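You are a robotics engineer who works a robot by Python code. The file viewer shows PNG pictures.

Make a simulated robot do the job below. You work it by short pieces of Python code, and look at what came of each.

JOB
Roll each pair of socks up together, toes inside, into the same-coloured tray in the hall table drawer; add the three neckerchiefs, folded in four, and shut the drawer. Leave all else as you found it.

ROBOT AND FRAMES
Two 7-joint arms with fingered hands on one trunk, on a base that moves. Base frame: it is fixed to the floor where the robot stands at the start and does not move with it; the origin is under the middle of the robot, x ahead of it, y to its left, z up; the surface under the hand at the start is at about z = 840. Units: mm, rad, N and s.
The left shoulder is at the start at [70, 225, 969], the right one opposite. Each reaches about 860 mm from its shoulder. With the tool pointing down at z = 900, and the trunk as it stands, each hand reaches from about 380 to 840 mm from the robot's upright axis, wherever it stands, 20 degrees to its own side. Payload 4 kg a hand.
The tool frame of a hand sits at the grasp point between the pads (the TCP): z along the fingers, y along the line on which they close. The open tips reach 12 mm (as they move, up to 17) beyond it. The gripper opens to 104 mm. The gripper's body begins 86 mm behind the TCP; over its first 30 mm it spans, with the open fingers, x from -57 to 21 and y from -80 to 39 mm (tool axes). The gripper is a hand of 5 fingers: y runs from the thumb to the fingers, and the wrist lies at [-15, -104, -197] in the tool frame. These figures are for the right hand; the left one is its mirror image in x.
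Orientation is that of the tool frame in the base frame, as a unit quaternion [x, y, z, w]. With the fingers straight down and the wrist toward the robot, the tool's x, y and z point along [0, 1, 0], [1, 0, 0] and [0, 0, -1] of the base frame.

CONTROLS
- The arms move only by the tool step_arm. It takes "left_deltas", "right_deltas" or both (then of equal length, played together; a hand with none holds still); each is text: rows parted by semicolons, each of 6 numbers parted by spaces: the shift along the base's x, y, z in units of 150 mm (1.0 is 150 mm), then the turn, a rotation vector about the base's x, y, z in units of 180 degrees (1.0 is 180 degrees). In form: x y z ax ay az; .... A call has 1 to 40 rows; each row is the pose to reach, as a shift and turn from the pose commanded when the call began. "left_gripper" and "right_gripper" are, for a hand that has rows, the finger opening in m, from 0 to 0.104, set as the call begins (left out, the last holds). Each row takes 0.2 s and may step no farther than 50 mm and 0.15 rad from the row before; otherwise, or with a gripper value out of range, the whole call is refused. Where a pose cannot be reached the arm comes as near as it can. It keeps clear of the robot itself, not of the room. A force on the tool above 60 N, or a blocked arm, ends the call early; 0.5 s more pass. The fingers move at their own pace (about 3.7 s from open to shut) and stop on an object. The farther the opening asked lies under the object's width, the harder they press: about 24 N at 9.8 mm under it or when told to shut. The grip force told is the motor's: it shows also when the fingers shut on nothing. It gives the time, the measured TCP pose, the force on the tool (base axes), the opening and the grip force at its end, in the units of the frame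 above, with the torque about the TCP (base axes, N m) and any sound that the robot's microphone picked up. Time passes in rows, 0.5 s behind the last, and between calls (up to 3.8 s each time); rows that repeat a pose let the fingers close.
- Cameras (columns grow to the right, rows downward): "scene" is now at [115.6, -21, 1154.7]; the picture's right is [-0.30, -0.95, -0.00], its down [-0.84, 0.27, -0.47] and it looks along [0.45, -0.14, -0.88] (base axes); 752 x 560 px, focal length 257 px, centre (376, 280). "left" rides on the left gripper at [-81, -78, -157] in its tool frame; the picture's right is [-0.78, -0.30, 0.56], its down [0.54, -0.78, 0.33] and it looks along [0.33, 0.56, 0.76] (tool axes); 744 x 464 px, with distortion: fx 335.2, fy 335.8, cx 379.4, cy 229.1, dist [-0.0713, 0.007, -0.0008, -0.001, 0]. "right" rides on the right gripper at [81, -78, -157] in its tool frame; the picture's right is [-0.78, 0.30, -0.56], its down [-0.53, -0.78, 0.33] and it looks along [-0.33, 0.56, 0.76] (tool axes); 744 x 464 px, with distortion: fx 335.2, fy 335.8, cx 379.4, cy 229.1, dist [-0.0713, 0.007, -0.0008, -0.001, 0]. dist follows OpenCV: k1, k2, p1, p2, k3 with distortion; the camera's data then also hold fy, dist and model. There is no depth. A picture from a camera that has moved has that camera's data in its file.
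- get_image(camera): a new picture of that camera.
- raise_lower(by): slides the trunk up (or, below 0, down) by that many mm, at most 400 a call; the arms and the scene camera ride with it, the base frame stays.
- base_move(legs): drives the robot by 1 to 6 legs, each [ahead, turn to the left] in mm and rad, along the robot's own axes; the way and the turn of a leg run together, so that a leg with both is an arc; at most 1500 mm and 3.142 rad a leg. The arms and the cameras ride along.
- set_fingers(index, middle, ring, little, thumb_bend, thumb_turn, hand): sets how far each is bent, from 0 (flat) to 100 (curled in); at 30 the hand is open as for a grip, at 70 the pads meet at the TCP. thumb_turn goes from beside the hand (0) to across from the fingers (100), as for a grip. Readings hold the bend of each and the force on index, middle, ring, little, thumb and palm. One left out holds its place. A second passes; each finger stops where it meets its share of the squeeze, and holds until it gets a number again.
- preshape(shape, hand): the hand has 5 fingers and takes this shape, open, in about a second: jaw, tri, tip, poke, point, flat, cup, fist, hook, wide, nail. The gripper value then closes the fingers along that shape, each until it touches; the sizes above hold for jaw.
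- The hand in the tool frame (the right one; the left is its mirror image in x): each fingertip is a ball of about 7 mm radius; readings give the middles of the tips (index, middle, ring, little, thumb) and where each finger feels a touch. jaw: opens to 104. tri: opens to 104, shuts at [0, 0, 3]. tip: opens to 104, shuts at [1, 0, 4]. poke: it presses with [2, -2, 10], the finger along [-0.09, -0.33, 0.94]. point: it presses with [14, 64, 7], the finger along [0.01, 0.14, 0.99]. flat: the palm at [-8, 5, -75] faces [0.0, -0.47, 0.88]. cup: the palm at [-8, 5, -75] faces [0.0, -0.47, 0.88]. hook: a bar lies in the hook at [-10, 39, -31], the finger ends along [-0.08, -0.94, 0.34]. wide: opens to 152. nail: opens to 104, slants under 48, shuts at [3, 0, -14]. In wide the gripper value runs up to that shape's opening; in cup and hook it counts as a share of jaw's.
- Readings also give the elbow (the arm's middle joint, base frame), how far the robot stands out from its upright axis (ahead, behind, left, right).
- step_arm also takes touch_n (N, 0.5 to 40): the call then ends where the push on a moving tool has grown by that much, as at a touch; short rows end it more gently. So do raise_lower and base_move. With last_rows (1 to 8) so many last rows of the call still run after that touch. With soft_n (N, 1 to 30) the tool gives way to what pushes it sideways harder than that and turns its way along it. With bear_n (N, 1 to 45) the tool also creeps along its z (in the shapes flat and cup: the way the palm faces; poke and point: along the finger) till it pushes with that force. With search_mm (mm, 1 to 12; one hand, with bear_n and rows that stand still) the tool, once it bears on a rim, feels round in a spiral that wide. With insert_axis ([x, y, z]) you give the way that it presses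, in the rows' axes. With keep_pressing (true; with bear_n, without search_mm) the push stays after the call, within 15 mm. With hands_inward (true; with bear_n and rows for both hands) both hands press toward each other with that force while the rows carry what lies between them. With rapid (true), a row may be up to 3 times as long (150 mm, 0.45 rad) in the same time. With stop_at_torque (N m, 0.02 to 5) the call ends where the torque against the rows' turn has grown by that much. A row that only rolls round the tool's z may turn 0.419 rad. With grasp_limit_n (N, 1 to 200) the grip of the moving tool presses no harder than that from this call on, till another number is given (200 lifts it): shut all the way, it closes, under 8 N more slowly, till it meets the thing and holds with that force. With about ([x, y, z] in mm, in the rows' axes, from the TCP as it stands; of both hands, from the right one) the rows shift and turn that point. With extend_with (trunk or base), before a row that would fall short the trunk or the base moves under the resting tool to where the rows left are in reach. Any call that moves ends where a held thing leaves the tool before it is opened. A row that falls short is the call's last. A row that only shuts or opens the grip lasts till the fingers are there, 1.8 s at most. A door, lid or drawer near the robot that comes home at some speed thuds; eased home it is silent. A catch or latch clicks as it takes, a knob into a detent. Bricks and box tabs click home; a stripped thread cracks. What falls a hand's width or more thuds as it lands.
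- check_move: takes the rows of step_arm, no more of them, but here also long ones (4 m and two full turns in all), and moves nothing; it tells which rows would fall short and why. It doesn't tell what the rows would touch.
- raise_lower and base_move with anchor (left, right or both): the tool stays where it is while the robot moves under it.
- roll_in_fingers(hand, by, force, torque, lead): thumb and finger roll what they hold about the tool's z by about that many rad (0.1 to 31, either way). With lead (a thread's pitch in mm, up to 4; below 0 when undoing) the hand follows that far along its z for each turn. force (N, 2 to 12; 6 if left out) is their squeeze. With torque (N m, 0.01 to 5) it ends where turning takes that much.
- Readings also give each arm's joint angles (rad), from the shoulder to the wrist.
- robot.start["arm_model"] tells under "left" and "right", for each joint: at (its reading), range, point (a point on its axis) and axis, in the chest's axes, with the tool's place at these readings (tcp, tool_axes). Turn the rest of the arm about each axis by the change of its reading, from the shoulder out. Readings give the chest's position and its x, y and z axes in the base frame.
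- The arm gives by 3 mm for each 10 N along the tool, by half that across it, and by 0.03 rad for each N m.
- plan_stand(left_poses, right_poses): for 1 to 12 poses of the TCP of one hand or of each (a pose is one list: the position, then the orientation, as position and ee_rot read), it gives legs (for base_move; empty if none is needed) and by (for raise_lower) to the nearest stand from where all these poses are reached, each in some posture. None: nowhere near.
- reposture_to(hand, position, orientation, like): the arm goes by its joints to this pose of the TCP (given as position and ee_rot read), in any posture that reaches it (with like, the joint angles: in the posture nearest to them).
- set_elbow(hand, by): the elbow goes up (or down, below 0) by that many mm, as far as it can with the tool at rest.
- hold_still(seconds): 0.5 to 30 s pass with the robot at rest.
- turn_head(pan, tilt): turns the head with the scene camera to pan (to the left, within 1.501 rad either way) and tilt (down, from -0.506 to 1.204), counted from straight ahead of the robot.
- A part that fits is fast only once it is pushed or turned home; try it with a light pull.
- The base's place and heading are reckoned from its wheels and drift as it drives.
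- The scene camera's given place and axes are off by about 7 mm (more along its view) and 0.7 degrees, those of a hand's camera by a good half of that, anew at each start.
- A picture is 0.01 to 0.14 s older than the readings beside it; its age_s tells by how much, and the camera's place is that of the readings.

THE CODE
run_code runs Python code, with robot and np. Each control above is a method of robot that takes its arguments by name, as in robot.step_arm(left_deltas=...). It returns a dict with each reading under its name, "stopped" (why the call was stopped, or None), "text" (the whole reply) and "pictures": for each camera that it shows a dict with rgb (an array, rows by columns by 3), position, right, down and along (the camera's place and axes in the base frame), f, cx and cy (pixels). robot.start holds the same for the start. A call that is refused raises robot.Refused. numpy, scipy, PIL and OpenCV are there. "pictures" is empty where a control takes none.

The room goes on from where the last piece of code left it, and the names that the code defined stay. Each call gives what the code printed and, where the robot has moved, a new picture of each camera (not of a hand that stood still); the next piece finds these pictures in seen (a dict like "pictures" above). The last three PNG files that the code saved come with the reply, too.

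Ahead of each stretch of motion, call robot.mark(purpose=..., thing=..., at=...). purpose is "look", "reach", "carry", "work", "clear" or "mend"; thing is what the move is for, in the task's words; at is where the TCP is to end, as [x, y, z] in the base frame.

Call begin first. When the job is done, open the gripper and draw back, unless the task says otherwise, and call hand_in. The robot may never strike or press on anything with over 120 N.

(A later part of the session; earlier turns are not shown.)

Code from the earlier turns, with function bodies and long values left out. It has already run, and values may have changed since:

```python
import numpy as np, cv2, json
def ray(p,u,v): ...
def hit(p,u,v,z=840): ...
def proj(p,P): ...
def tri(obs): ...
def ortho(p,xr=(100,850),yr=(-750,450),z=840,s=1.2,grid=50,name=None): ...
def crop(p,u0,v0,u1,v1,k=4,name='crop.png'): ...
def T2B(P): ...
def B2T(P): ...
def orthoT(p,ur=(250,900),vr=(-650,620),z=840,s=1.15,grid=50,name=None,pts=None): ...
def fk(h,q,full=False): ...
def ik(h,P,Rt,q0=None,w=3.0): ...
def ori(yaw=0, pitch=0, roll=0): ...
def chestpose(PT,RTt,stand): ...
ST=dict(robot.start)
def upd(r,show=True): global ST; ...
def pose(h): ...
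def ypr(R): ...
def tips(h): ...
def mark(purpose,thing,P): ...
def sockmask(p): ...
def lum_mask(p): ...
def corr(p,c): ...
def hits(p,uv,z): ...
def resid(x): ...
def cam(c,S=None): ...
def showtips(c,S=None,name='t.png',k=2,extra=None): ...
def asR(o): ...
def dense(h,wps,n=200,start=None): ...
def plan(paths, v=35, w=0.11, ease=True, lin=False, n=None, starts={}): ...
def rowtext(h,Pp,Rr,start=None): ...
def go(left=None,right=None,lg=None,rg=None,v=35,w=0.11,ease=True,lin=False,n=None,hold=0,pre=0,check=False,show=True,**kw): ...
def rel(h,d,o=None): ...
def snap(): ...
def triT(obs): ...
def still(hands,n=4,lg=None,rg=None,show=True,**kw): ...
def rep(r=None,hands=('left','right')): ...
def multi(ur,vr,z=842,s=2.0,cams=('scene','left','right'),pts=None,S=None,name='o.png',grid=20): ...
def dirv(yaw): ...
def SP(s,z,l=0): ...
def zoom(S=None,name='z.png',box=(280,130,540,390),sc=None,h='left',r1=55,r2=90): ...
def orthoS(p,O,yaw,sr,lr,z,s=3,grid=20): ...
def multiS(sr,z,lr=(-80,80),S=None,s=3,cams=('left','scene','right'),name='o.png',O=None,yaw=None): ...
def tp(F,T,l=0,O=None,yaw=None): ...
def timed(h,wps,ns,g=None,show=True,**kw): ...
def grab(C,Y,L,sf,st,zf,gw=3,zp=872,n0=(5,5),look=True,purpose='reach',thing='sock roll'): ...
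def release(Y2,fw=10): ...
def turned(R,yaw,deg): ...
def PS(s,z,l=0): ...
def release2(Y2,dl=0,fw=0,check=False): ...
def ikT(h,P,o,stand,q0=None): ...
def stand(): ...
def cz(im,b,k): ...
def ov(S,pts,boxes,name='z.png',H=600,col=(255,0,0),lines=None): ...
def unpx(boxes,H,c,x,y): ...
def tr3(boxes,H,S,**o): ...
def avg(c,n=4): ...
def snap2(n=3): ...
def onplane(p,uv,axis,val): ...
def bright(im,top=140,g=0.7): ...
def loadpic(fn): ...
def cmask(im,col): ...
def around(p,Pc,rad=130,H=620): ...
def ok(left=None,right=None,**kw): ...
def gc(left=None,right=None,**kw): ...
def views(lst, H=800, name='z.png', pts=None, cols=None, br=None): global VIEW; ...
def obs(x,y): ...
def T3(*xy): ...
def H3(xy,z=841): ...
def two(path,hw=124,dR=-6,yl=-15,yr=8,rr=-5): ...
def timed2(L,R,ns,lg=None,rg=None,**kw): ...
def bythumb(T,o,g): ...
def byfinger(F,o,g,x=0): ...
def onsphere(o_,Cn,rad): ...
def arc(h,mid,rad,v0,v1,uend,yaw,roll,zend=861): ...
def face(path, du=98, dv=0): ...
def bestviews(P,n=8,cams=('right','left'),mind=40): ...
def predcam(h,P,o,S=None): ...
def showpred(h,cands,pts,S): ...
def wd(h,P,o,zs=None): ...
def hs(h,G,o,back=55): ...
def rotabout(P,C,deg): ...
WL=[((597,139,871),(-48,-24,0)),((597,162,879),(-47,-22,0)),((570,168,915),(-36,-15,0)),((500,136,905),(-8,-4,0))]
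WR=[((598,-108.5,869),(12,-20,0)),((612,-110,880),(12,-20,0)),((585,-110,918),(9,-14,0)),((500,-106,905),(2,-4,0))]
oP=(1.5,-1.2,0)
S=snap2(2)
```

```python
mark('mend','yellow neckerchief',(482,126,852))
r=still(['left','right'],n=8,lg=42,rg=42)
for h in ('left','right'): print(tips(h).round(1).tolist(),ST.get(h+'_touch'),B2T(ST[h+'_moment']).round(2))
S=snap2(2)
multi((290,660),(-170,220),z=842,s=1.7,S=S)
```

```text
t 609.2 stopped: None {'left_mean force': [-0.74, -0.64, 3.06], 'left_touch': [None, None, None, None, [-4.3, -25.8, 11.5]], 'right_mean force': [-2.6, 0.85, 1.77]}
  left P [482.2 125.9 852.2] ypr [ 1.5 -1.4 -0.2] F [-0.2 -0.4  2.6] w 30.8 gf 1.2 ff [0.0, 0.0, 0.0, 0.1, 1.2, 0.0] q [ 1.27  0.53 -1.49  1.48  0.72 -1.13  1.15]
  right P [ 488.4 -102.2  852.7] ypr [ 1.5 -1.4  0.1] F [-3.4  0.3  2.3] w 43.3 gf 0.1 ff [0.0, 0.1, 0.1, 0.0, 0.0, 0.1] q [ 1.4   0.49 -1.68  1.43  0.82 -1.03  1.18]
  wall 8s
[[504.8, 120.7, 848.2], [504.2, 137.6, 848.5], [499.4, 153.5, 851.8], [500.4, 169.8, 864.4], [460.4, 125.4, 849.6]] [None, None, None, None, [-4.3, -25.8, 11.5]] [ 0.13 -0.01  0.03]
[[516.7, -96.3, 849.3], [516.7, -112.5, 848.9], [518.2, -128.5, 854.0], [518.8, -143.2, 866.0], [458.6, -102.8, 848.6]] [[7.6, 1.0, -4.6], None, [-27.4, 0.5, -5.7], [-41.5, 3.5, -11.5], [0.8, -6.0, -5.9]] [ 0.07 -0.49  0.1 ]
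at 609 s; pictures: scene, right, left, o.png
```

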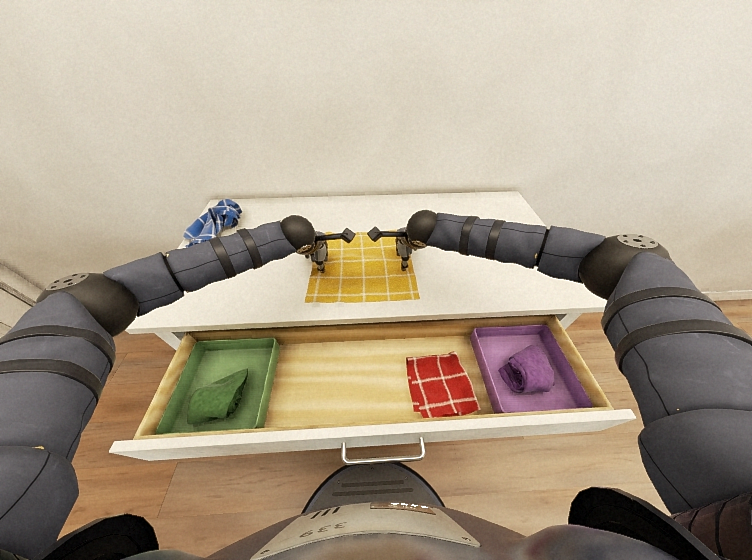

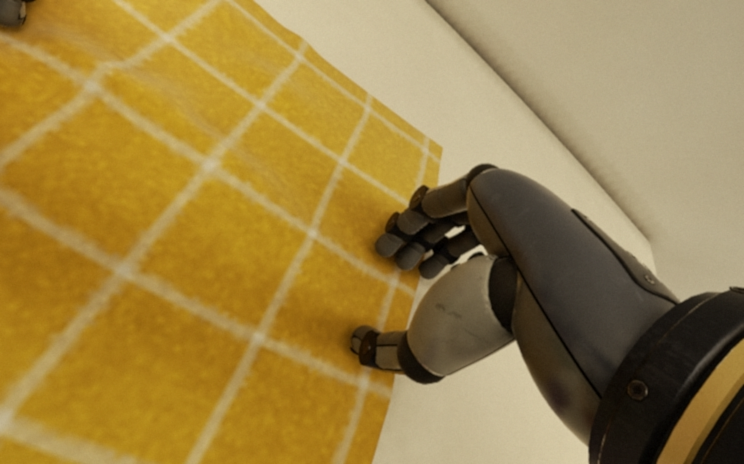

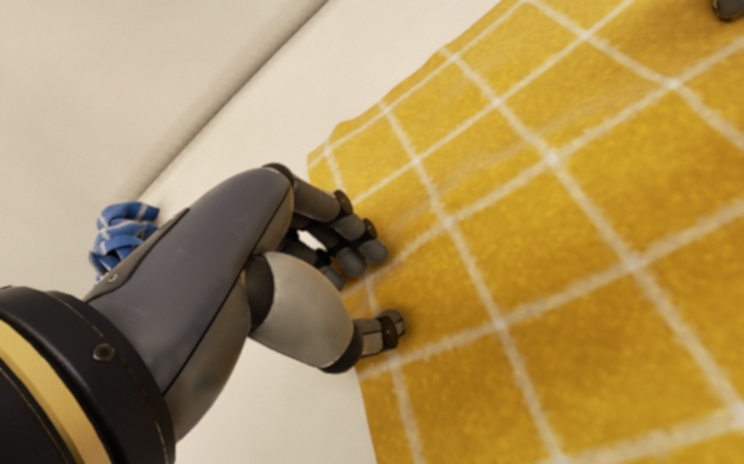

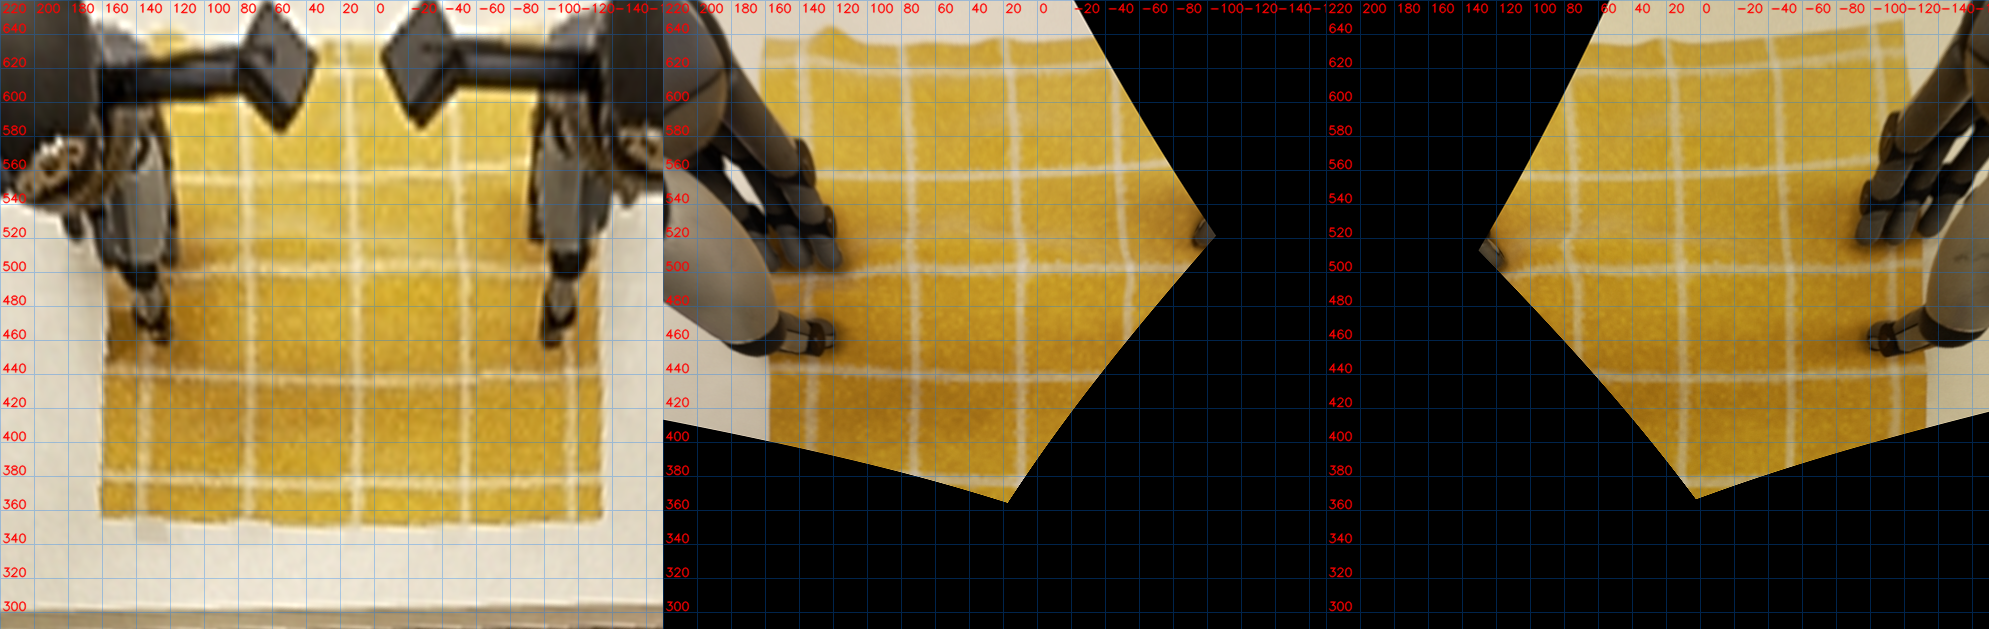

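```python
oP=(1.5,0.3,0)
mark('mend','yellow neckerchief',(497,126,853))
r=timed2([((486,126,862),(1.5,-0.5,0)),((497,127,861),oP),((497,127,853),oP)],[((492,-102,862),(1.5,-0.5,0)),((502,-102,861),oP),((502,-102,853),oP)],[2,2,3],lg=38,rg=38)
r=still(['left','right'],n=4,bear_n=10)
for h in ('left','right'): print(tips(h).round(1).tolist(),r.get(h+'_touch'),B2T(ST[h+'_moment']).round(2))
S=snap2(2)
multi((290,660),(-170,220),z=842,s=1.7,S=S)
```

```text
t 611.1 stopped: None {'left_touch': [None, None, None, None, [-4.1, -30.4, 11.2]]}
  left P [496.7 126.3 852.4] ypr [1.5 0.  0.2] F [0.2 0.9 4.7] w 36.7 gf 0.1 ff [0.1, 0.0, 0.0, 0.1, 0.4, 0.0] q [ 1.28  0.49 -1.48  1.38  0.77 -1.12  1.08]
  right P [ 502.1 -103.4  851.7] ypr [1.3 0.2 0.1] F [-2.1 -1.   4.1] w 39.4 gf 0.0 ff [0.0, 0.0, 0.0, 0.1, 0.1, 0.0] q [ 1.39  0.45 -1.66  1.34  0.88 -1.01  1.1 ]
  wall 5s
t 612.4 stopped: None {'left_mean force': [0.66, 0.81, 7.7], 'left_touch': [None, None, None, None, [-4.2, -29.5, 12.1]], 'right_mean force': [-2.08, -0.47, 8.63]}
  left P [496.6 126.  852.2] ypr [ 1.5 -0.2  0.1] F [0.6 1.  9.2] w 37.4 gf 0.1 ff [0.1, 0.1, 0.1, 0.1, 2.3, 0.1] q [ 1.28  0.48 -1.48  1.38  0.76 -1.12  1.08]
  right P [ 501.9 -103.1  852.2] ypr [ 1.2 -0.2  0. ] F [-2.6 -1.1  9.9] w 36.3 gf 0.0 ff [0.0, 0.0, 0.1, 0.1, 0.0, 0.0] q [ 1.39  0.45 -1.66  1.33  0.87 -1.01  1.1 ]
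  wall 4s
[[523.0, 120.5, 847.1], [522.2, 138.0, 848.6], [522.3, 153.3, 853.0], [524.1, 168.9, 864.8], [469.7, 125.3, 848.6]] [None, None, None, None, [-4.2, -29.5, 12.1]] [-0.01 -0.08  0.01]
[[526.1, -96.7, 848.2], [528.6, -113.0, 848.7], [529.3, -129.6, 852.1], [530.5, -144.9, 864.7], [475.1, -104.0, 848.6]] None [ 0.22 -0.53  0.11]
at 612 s; pictures: scene, right, left, o.png
```

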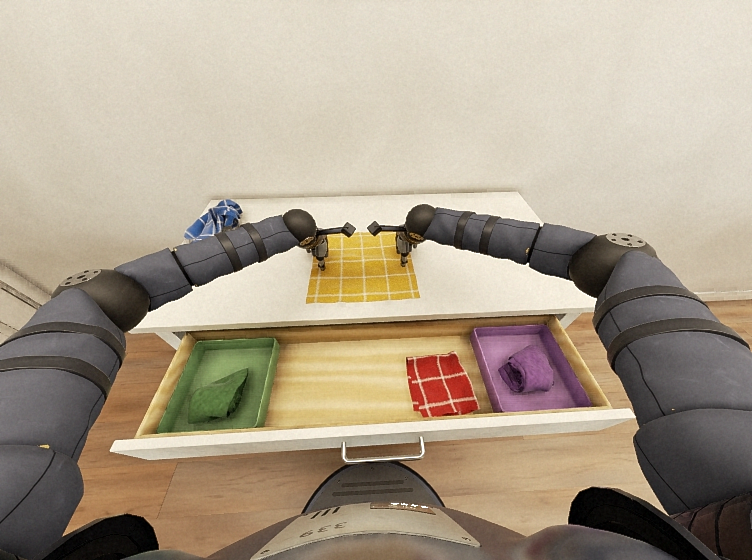

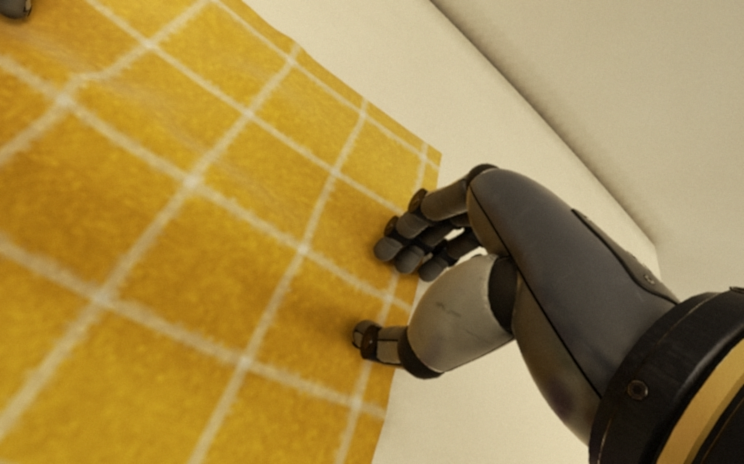

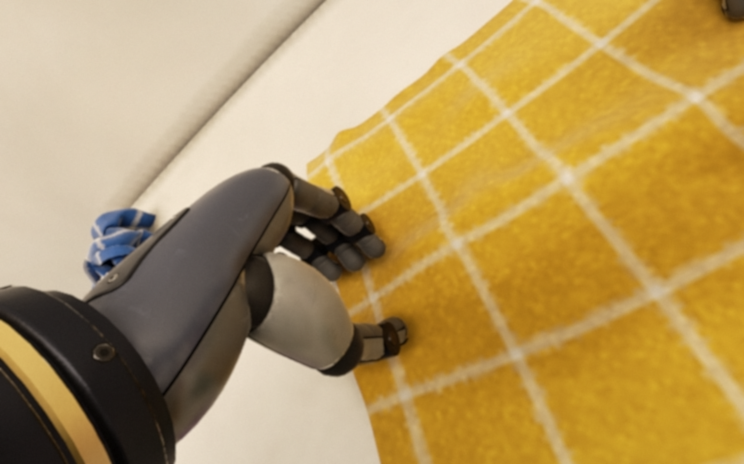

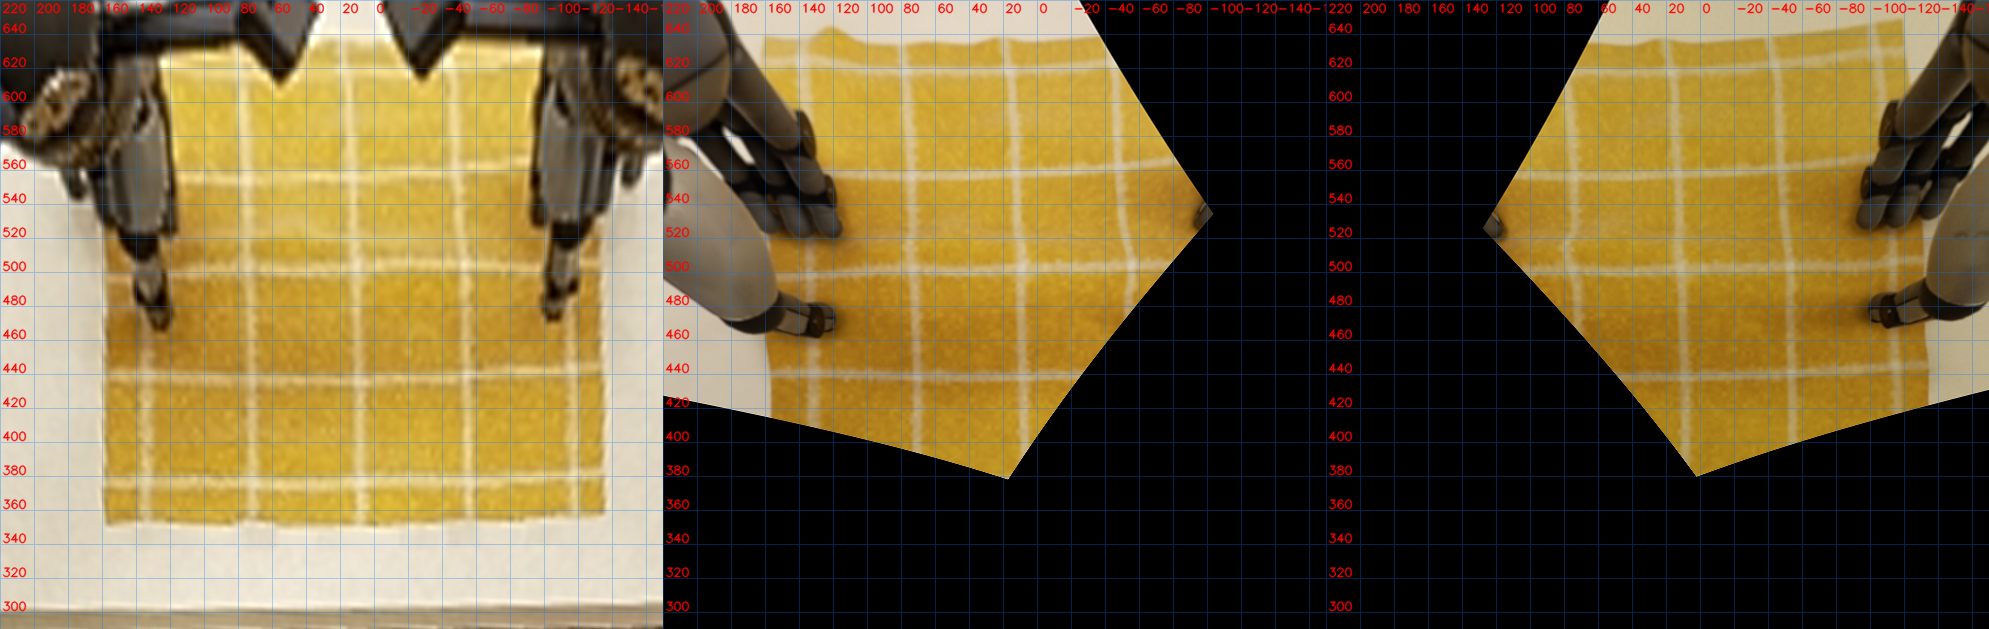

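```python
r=still(['left','right'],n=7,lg=0,rg=0,bear_n=10)
for h in ('left','right'): print(tips(h).round(1).tolist(),r.get(h+'_touch'))
S=snap2(2)
multi((290,660),(-170,220),z=842,s=1.7,S=S)
```

```text
t 616.0 stopped: None {'left_mean force': [-1.46, -0.93, 9.82], 'right_mean force': [-3.79, 1.82, 9.93], 'right_touch': [None, None, None, None, [2.1, -14.1, 10.6]]}
  left P [495.8 125.3 852.8] ypr [ 1.5 -0.1  0.2] F [-1.4 -0.5 11.7] w 0.0 gf 25.0 ff [0.1, 0.1, 0.1, 0.0, 0.1, 0.0] q [ 1.28  0.48 -1.48  1.38  0.76 -1.12  1.08]
  right P [ 500.3 -102.1  851.2] ypr [ 1.3  0.3 -0. ] F [-4.   1.   9.2] w 0.0 gf 24.1 ff [0.0, 0.0, 0.1, 0.0, 1.4, 0.1] q [ 1.39  0.45 -1.66  1.33  0.88 -1.01  1.1 ]
  wall 15s
[[501.9, 117.4, 848.8], [496.3, 138.7, 849.5], [494.9, 152.4, 852.9], [496.8, 168.0, 864.2], [487.8, 124.2, 848.2]] None
[[500.7, -96.0, 848.4], [499.4, -111.0, 848.0], [500.1, -128.8, 851.3], [503.3, -145.1, 863.3], [487.8, -102.5, 849.2]] [None, None, None, None, [2.1, -14.1, 10.6]]
at 616 s; pictures: scene, right, left, o.png
```

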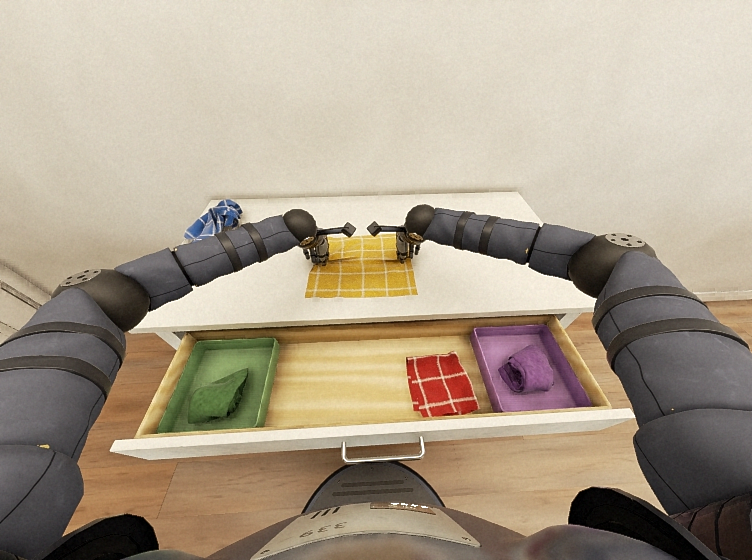

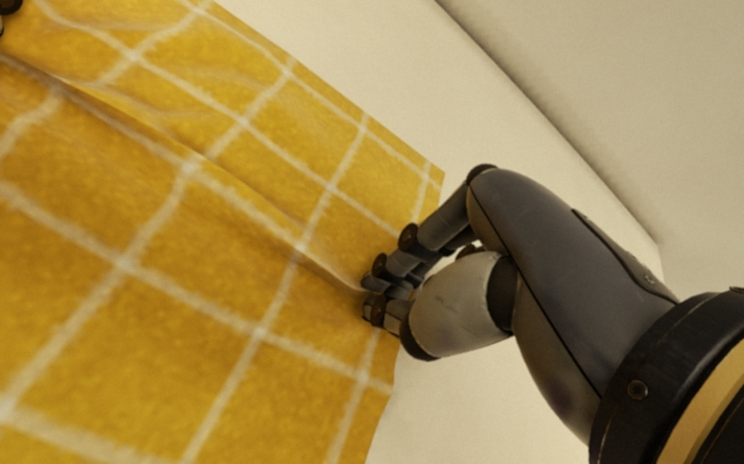

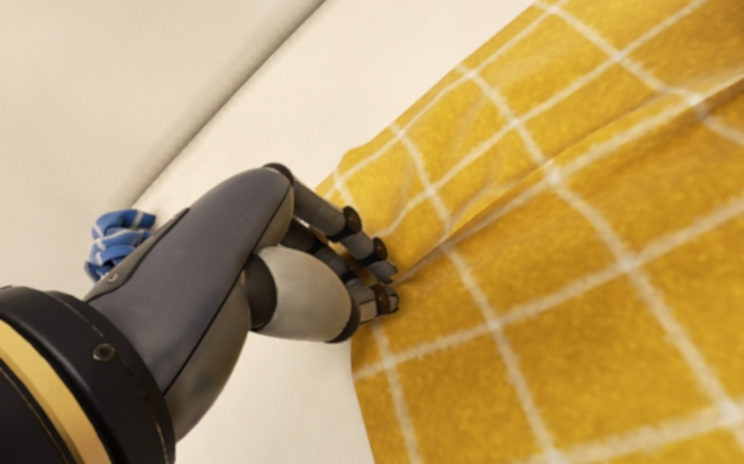

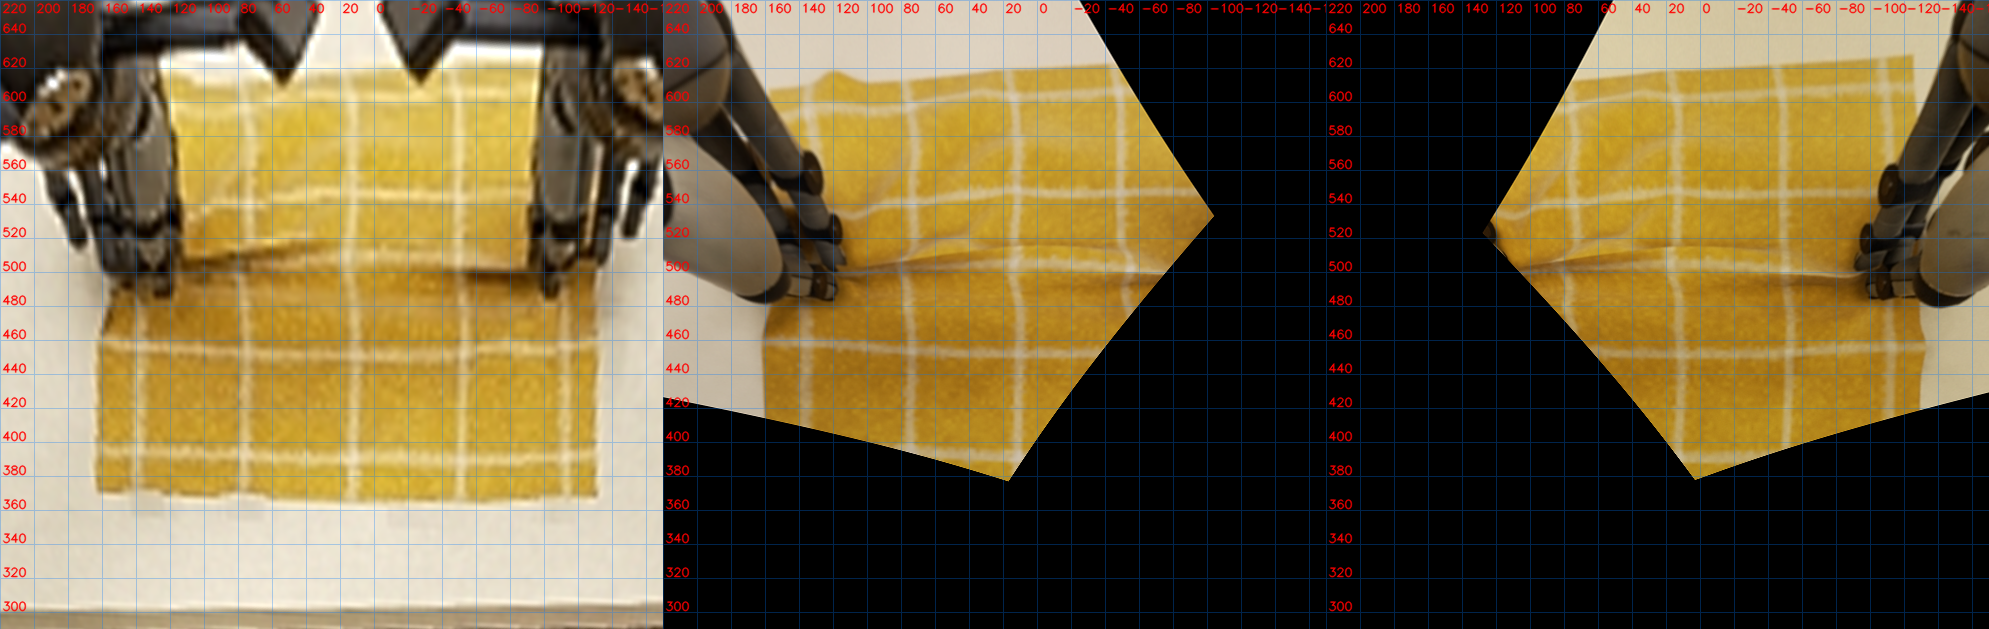

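```python
path=[(492,876,0),(445,938,0),(380,992,0),(320,1008,0)]
WL=[((u,125.5,z),(1.5,p,0)) for u,z,p in path];WR=[((u+4,-102.5,z),(1.5,p,0)) for u,z,p in path]
mark('work','yellow neckerchief',WL[-1][0])
r=gc(left=WL,right=WR,v=22,w=0.1)
S=snap2(2)
views([(S[c],(320,10,935),170) for c in ('scene','left','right')],H=660,br=230)
```

```text
t 619.1 stopped: None {}
  left P [ 321.   126.9 1000.8] ypr [ 1.5  0.5 -0.2] F [ 0.2 -0.7  0. ] w 0.0 gf 3.0 ff [0.1, 0.1, 0.1, 0.0, 0.1, 0.0] q [ 1.48  0.74 -1.35  2.17  0.96 -1.63  1.37]
  right P [ 324.7 -104.4  998.9] ypr [ 1.2  0.2 -0.1] F [-0.1 -0.3  1. ] w 0.0 gf 23.8 ff [0.0, 0.0, 0.0, 0.0, 0.0, 0.1] q [ 1.65  0.73 -1.55  2.14  1.02 -1.49  1.41]
  rows 13 wall 11s
at 619 s; pictures: scene, right, left, z.png
```

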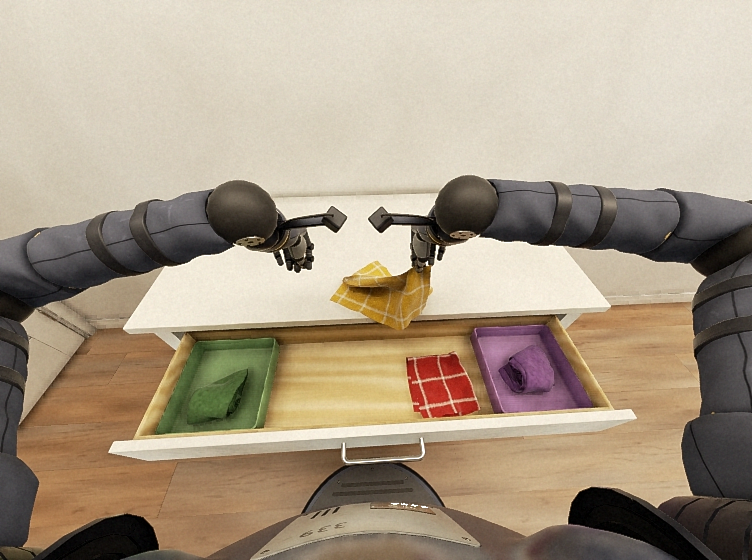

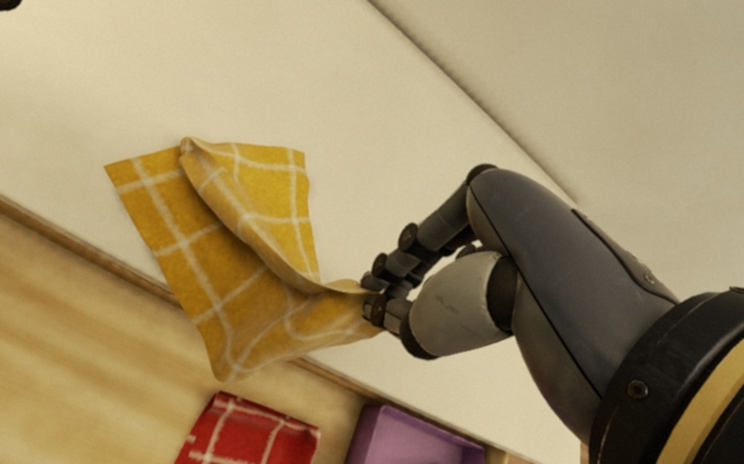

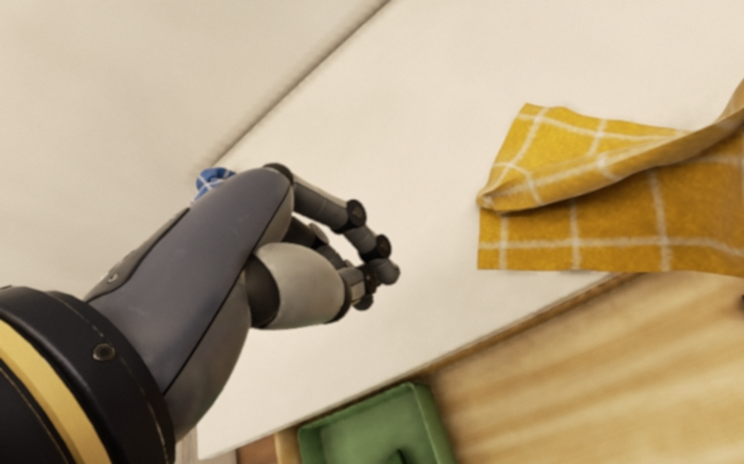

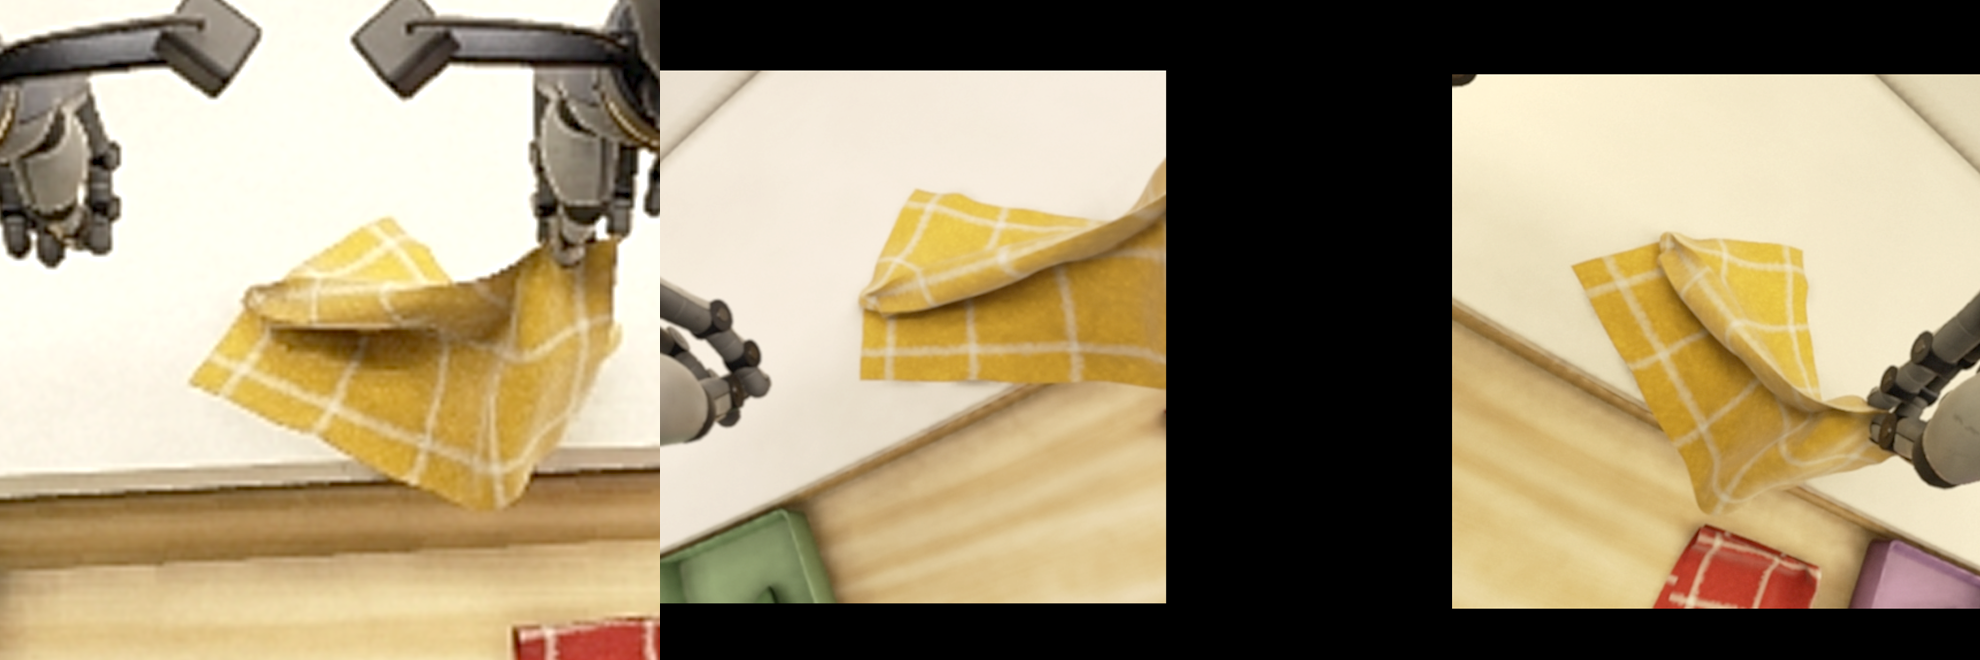

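```python
print(T3((250,298),(866,297),(1668,238)))
S=snap2(4)
views([(S[c],(400,20,865),70) for c in ('scene','left','right')],H=660,br=230)
multi((280,520),(-170,140),z=842,s=2.1,S=S)
```

```text
(array([432. ,  62.9, 836.3]), array([0.7, 3. , 2.6]))
at 621 s; pictures: z.png, o.png
```

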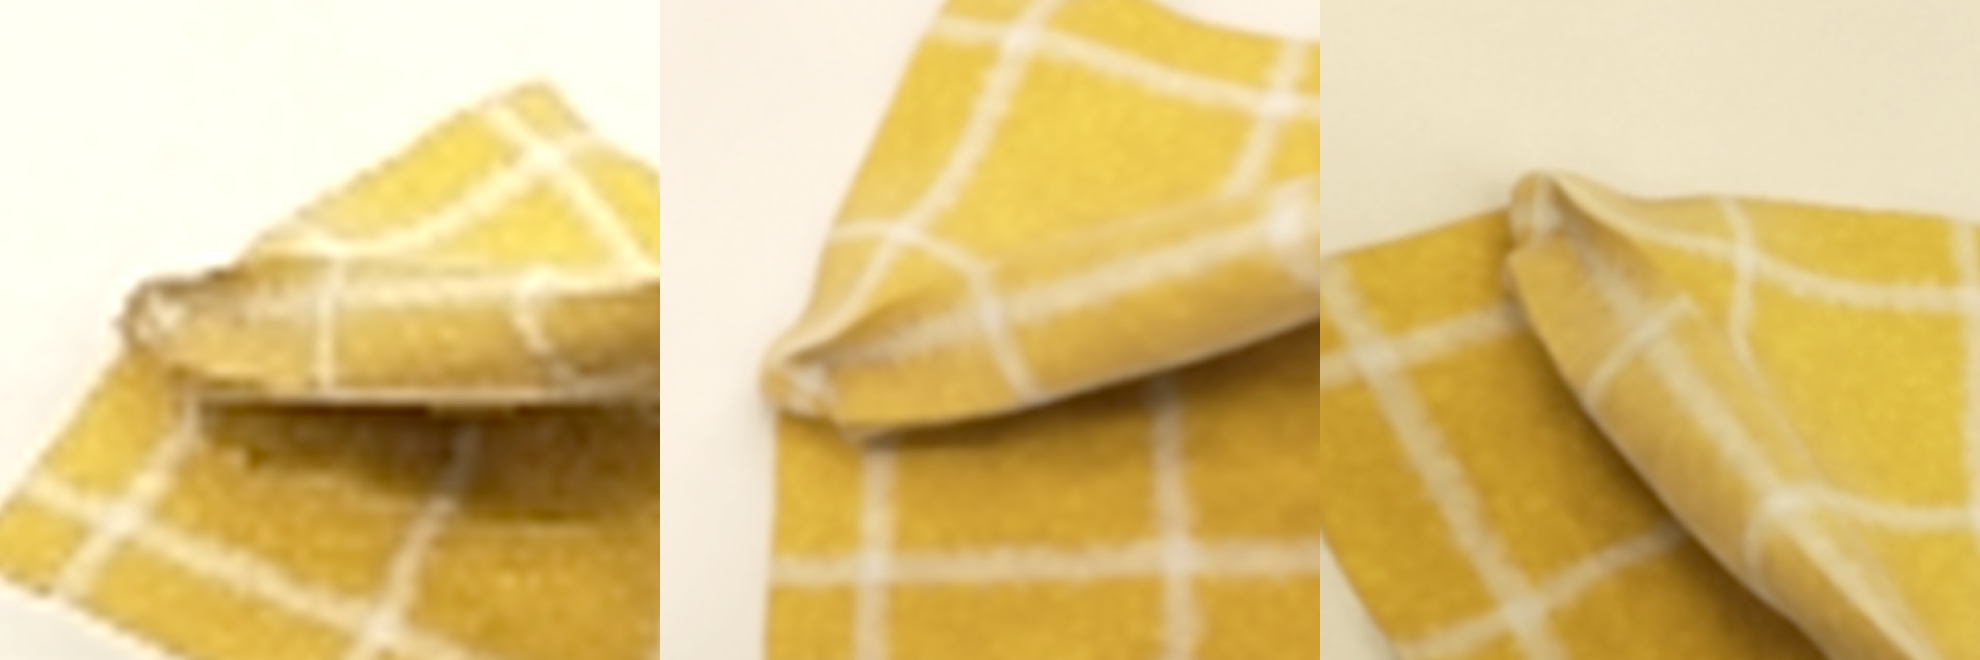

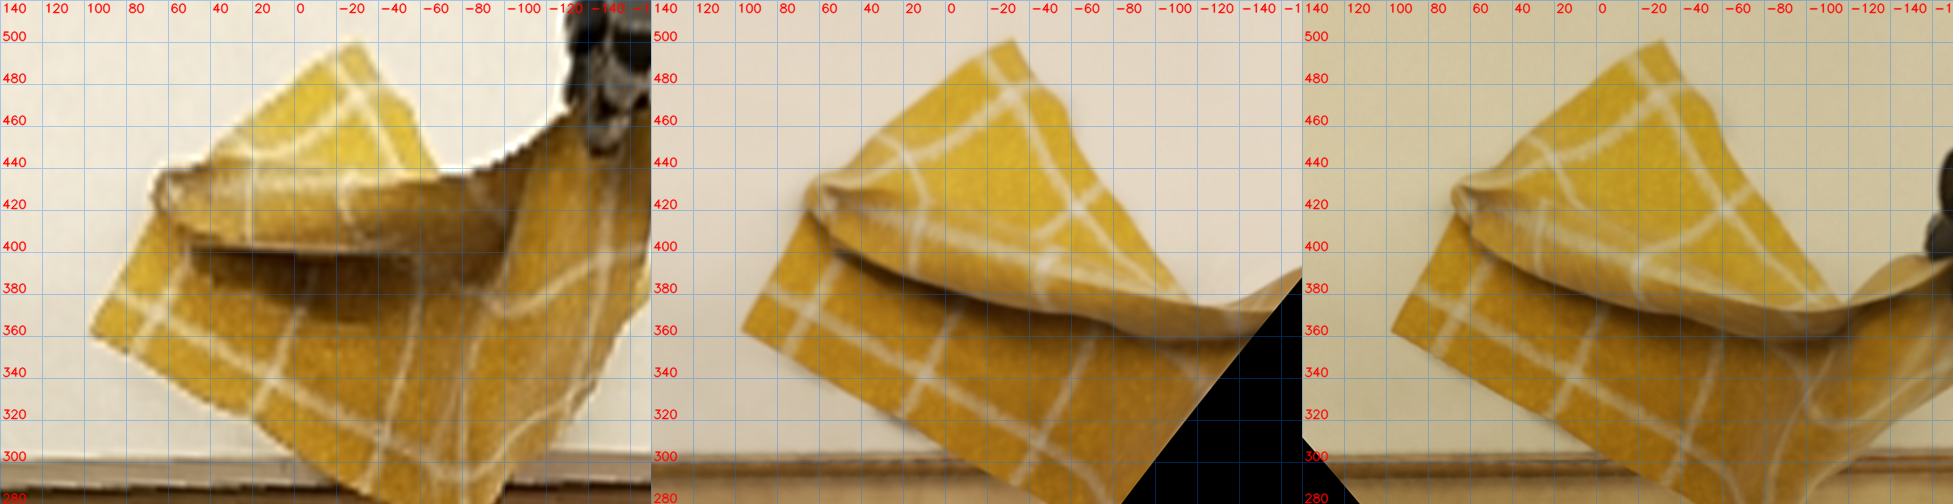

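```python
mark('mend','yellow neckerchief',(420,60,880))
r=gc(left=[((375,135,965),(3,0,-22)),((430,140,925),(8,0,-50))],right=[((365,-80,1040),(4,0,-5)),((405,-50,1085),(8,0,-12))],v=18,w=0.1,lg=36)
S=snap2(3)
views([(S[c],(410,10,910),120) for c in ('scene','left','right')],H=660,br=230)
```

```text
t 623.2 stopped: None {}
  left P [430.4 140.3 925.1] ypr [  8.   -0.  -49.9] F [-3.4 -0.2  1.4] w 37.1 gf 0.1 ff [0.1, 0.0, 0.0, 0.0, 0.0, 0.0] q [ 0.99  0.96 -1.2   1.79  1.01 -0.51  1.36]
  right P [ 405.5  -49.7 1085.5] ypr [  8.3  -0.2 -12. ] F [-1.   0.7 -2.8] w 0.0 gf 23.6 ff [0.0, 0.0, 0.1, 0.0, 0.1, 0.0] q [ 1.8   0.4  -1.52  1.69  1.13 -1.57  1.05]
  rows 11 wall 9s
at 624 s; pictures: scene, right, left, z.png
```

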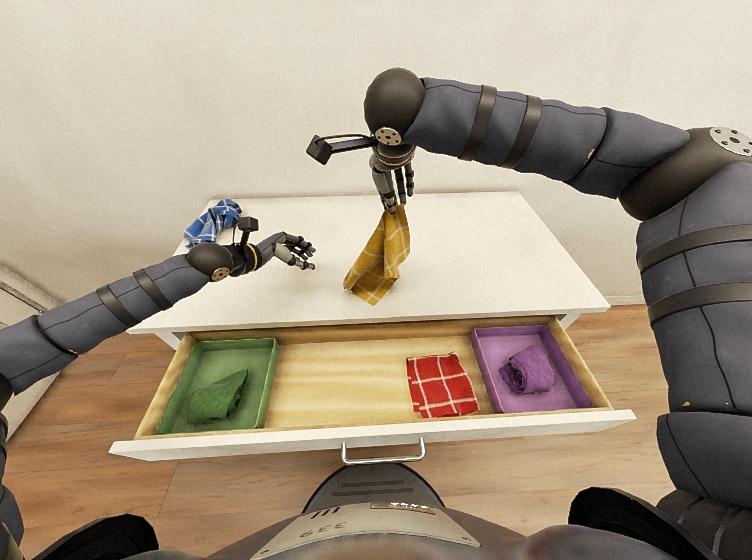

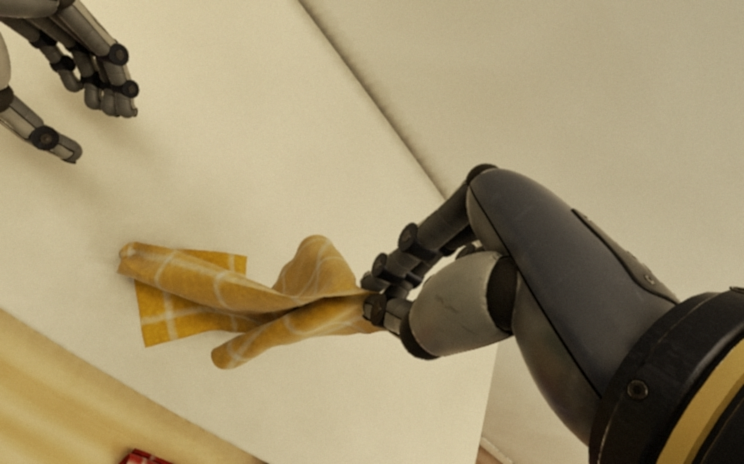

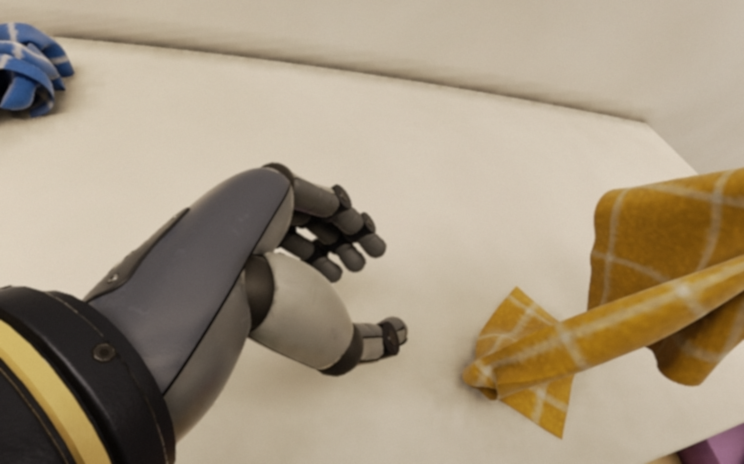

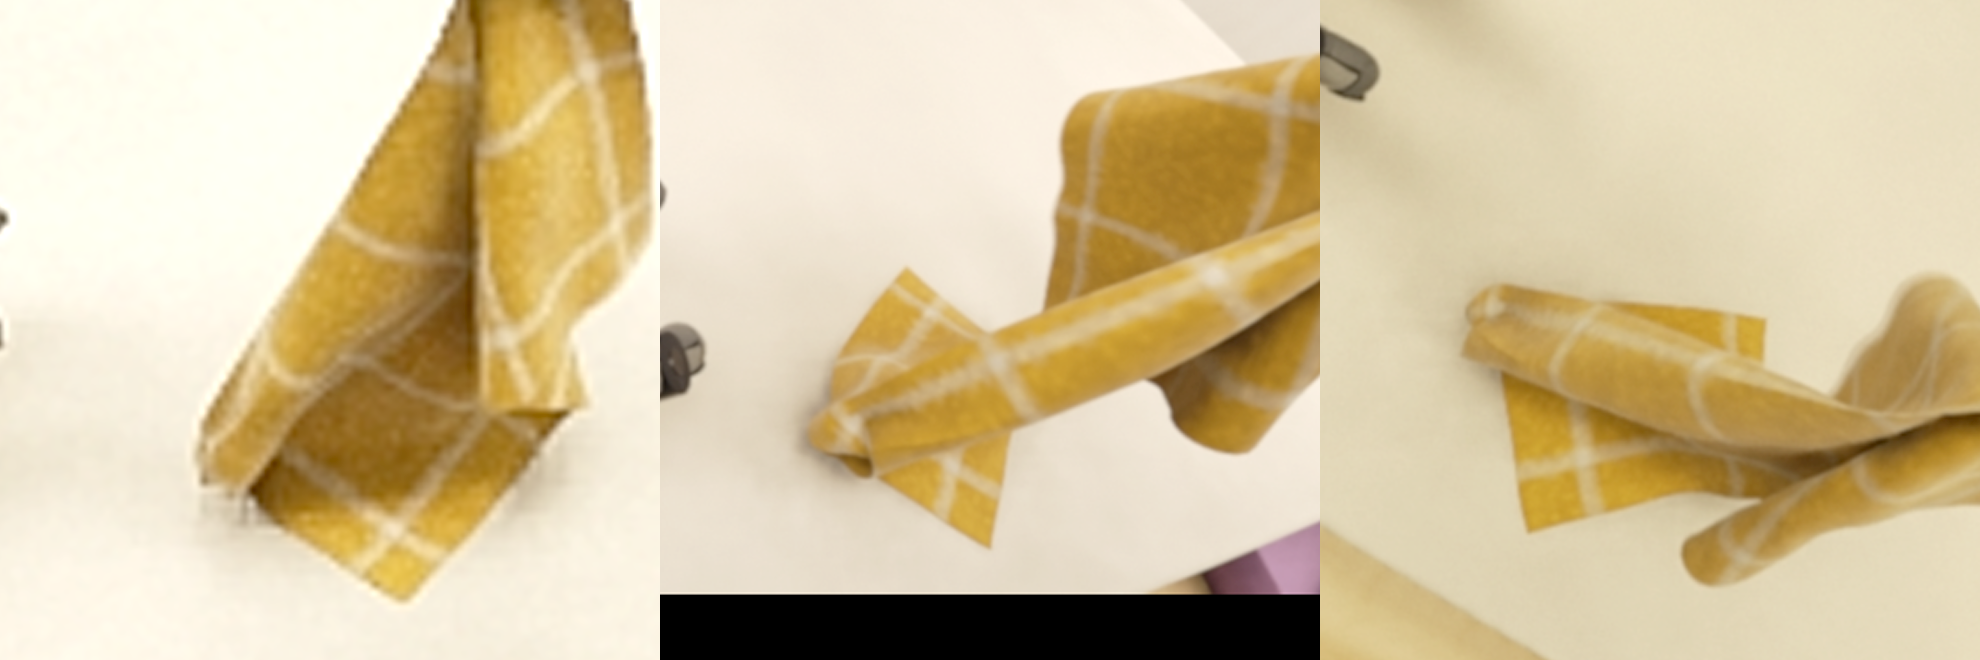

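```python
S0=S;S=snap2(3);print(np.abs(S0['left']['rgb'].astype(float)-S['left']['rgb']).mean())
views([(S[c],(405,25,880),60) for c in ('scene','left','right')],H=660,br=230)
```

```text
2.678977799406748
at 625 s; pictures: z.png
```

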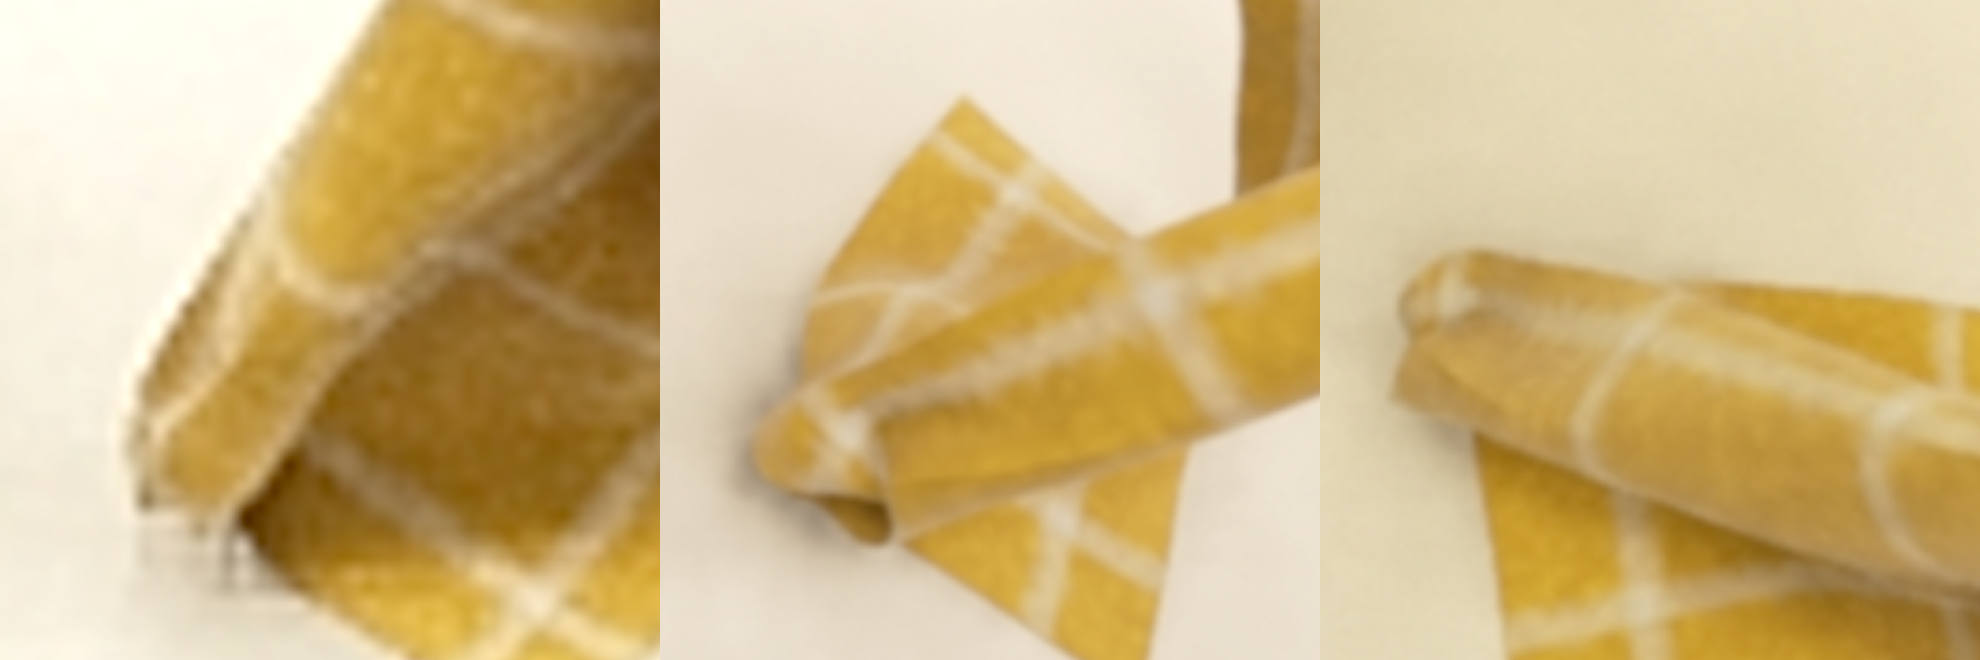

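```python
print('x1',T3((850,432),(1452,292),(160,425)))
print('x2',T3((1158,290),(1640,325),(262,230)))
print('tip',T3((755,455),(1402,310)))
print('side end',T3((882,543),(1393,400),(225,530)))
print('side2',T3((1228,412),(1592,472),(345,312)))
print('x3',T3((1895,412),(400,0)))
print('nearcorner cross',T3((1058,520),(1645,603),(535,612)))
```

```text
x1 (array([391.8,  54.9, 870.5]), array([1.1, 2.1, 1.5]))
x2 (array([392. ,  31.5, 924.9]), array([3.1, 1.6, 4.2]))
tip (array([393.9,  57.3, 837.8]), array([4.2, 4.2]))
side end (array([374.9,  46.5, 858. ]), array([1.6, 2.3, 2.1]))
side2 (array([374.1,  19.6, 918.4]), array([2.4, 2.6, 0.9]))
x3 (array([389.7,   4.5, 976.8]), array([4.6, 4.6]))
nearcorner cross (array([376.1, -12.9, 831.7]), array([1.3, 3. , 2.5]))
at 625 s; pictures: none, as the robot has not moved
```

```python
oL=(2,0,-56);G=np.array([386,33,886.])
mark('mend','yellow neckerchief',G)
r=gc(left=[(hs('left',G,oL,50),oL),(G,oL)],v=20)
print(tips('left').round())
S=snap2(3)
views([(S[c],(390,35,885),60) for c in ('scene','left','right')],H=660,br=230,pts=[G])
```

```text
t 627.0 stopped: None {}
  left P [386.1  32.8 885.1] ypr [  1.9   0.2 -55.9] F [-2.7  0.9  2. ] w 37.1 gf 0.0 ff [0.1, 0.0, 0.0, 0.0, 0.0, 0.0] q [ 0.81  0.76 -1.16  1.83  0.71 -0.48  1.54]
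  rows 9 wall 6s
[[412.  28. 889.]
 [412.  37. 874.]
 [412.  49. 863.]
 [413.  68. 859.]
 [360.  29. 883.]]
at 627 s; pictures: scene, left, z.png
```

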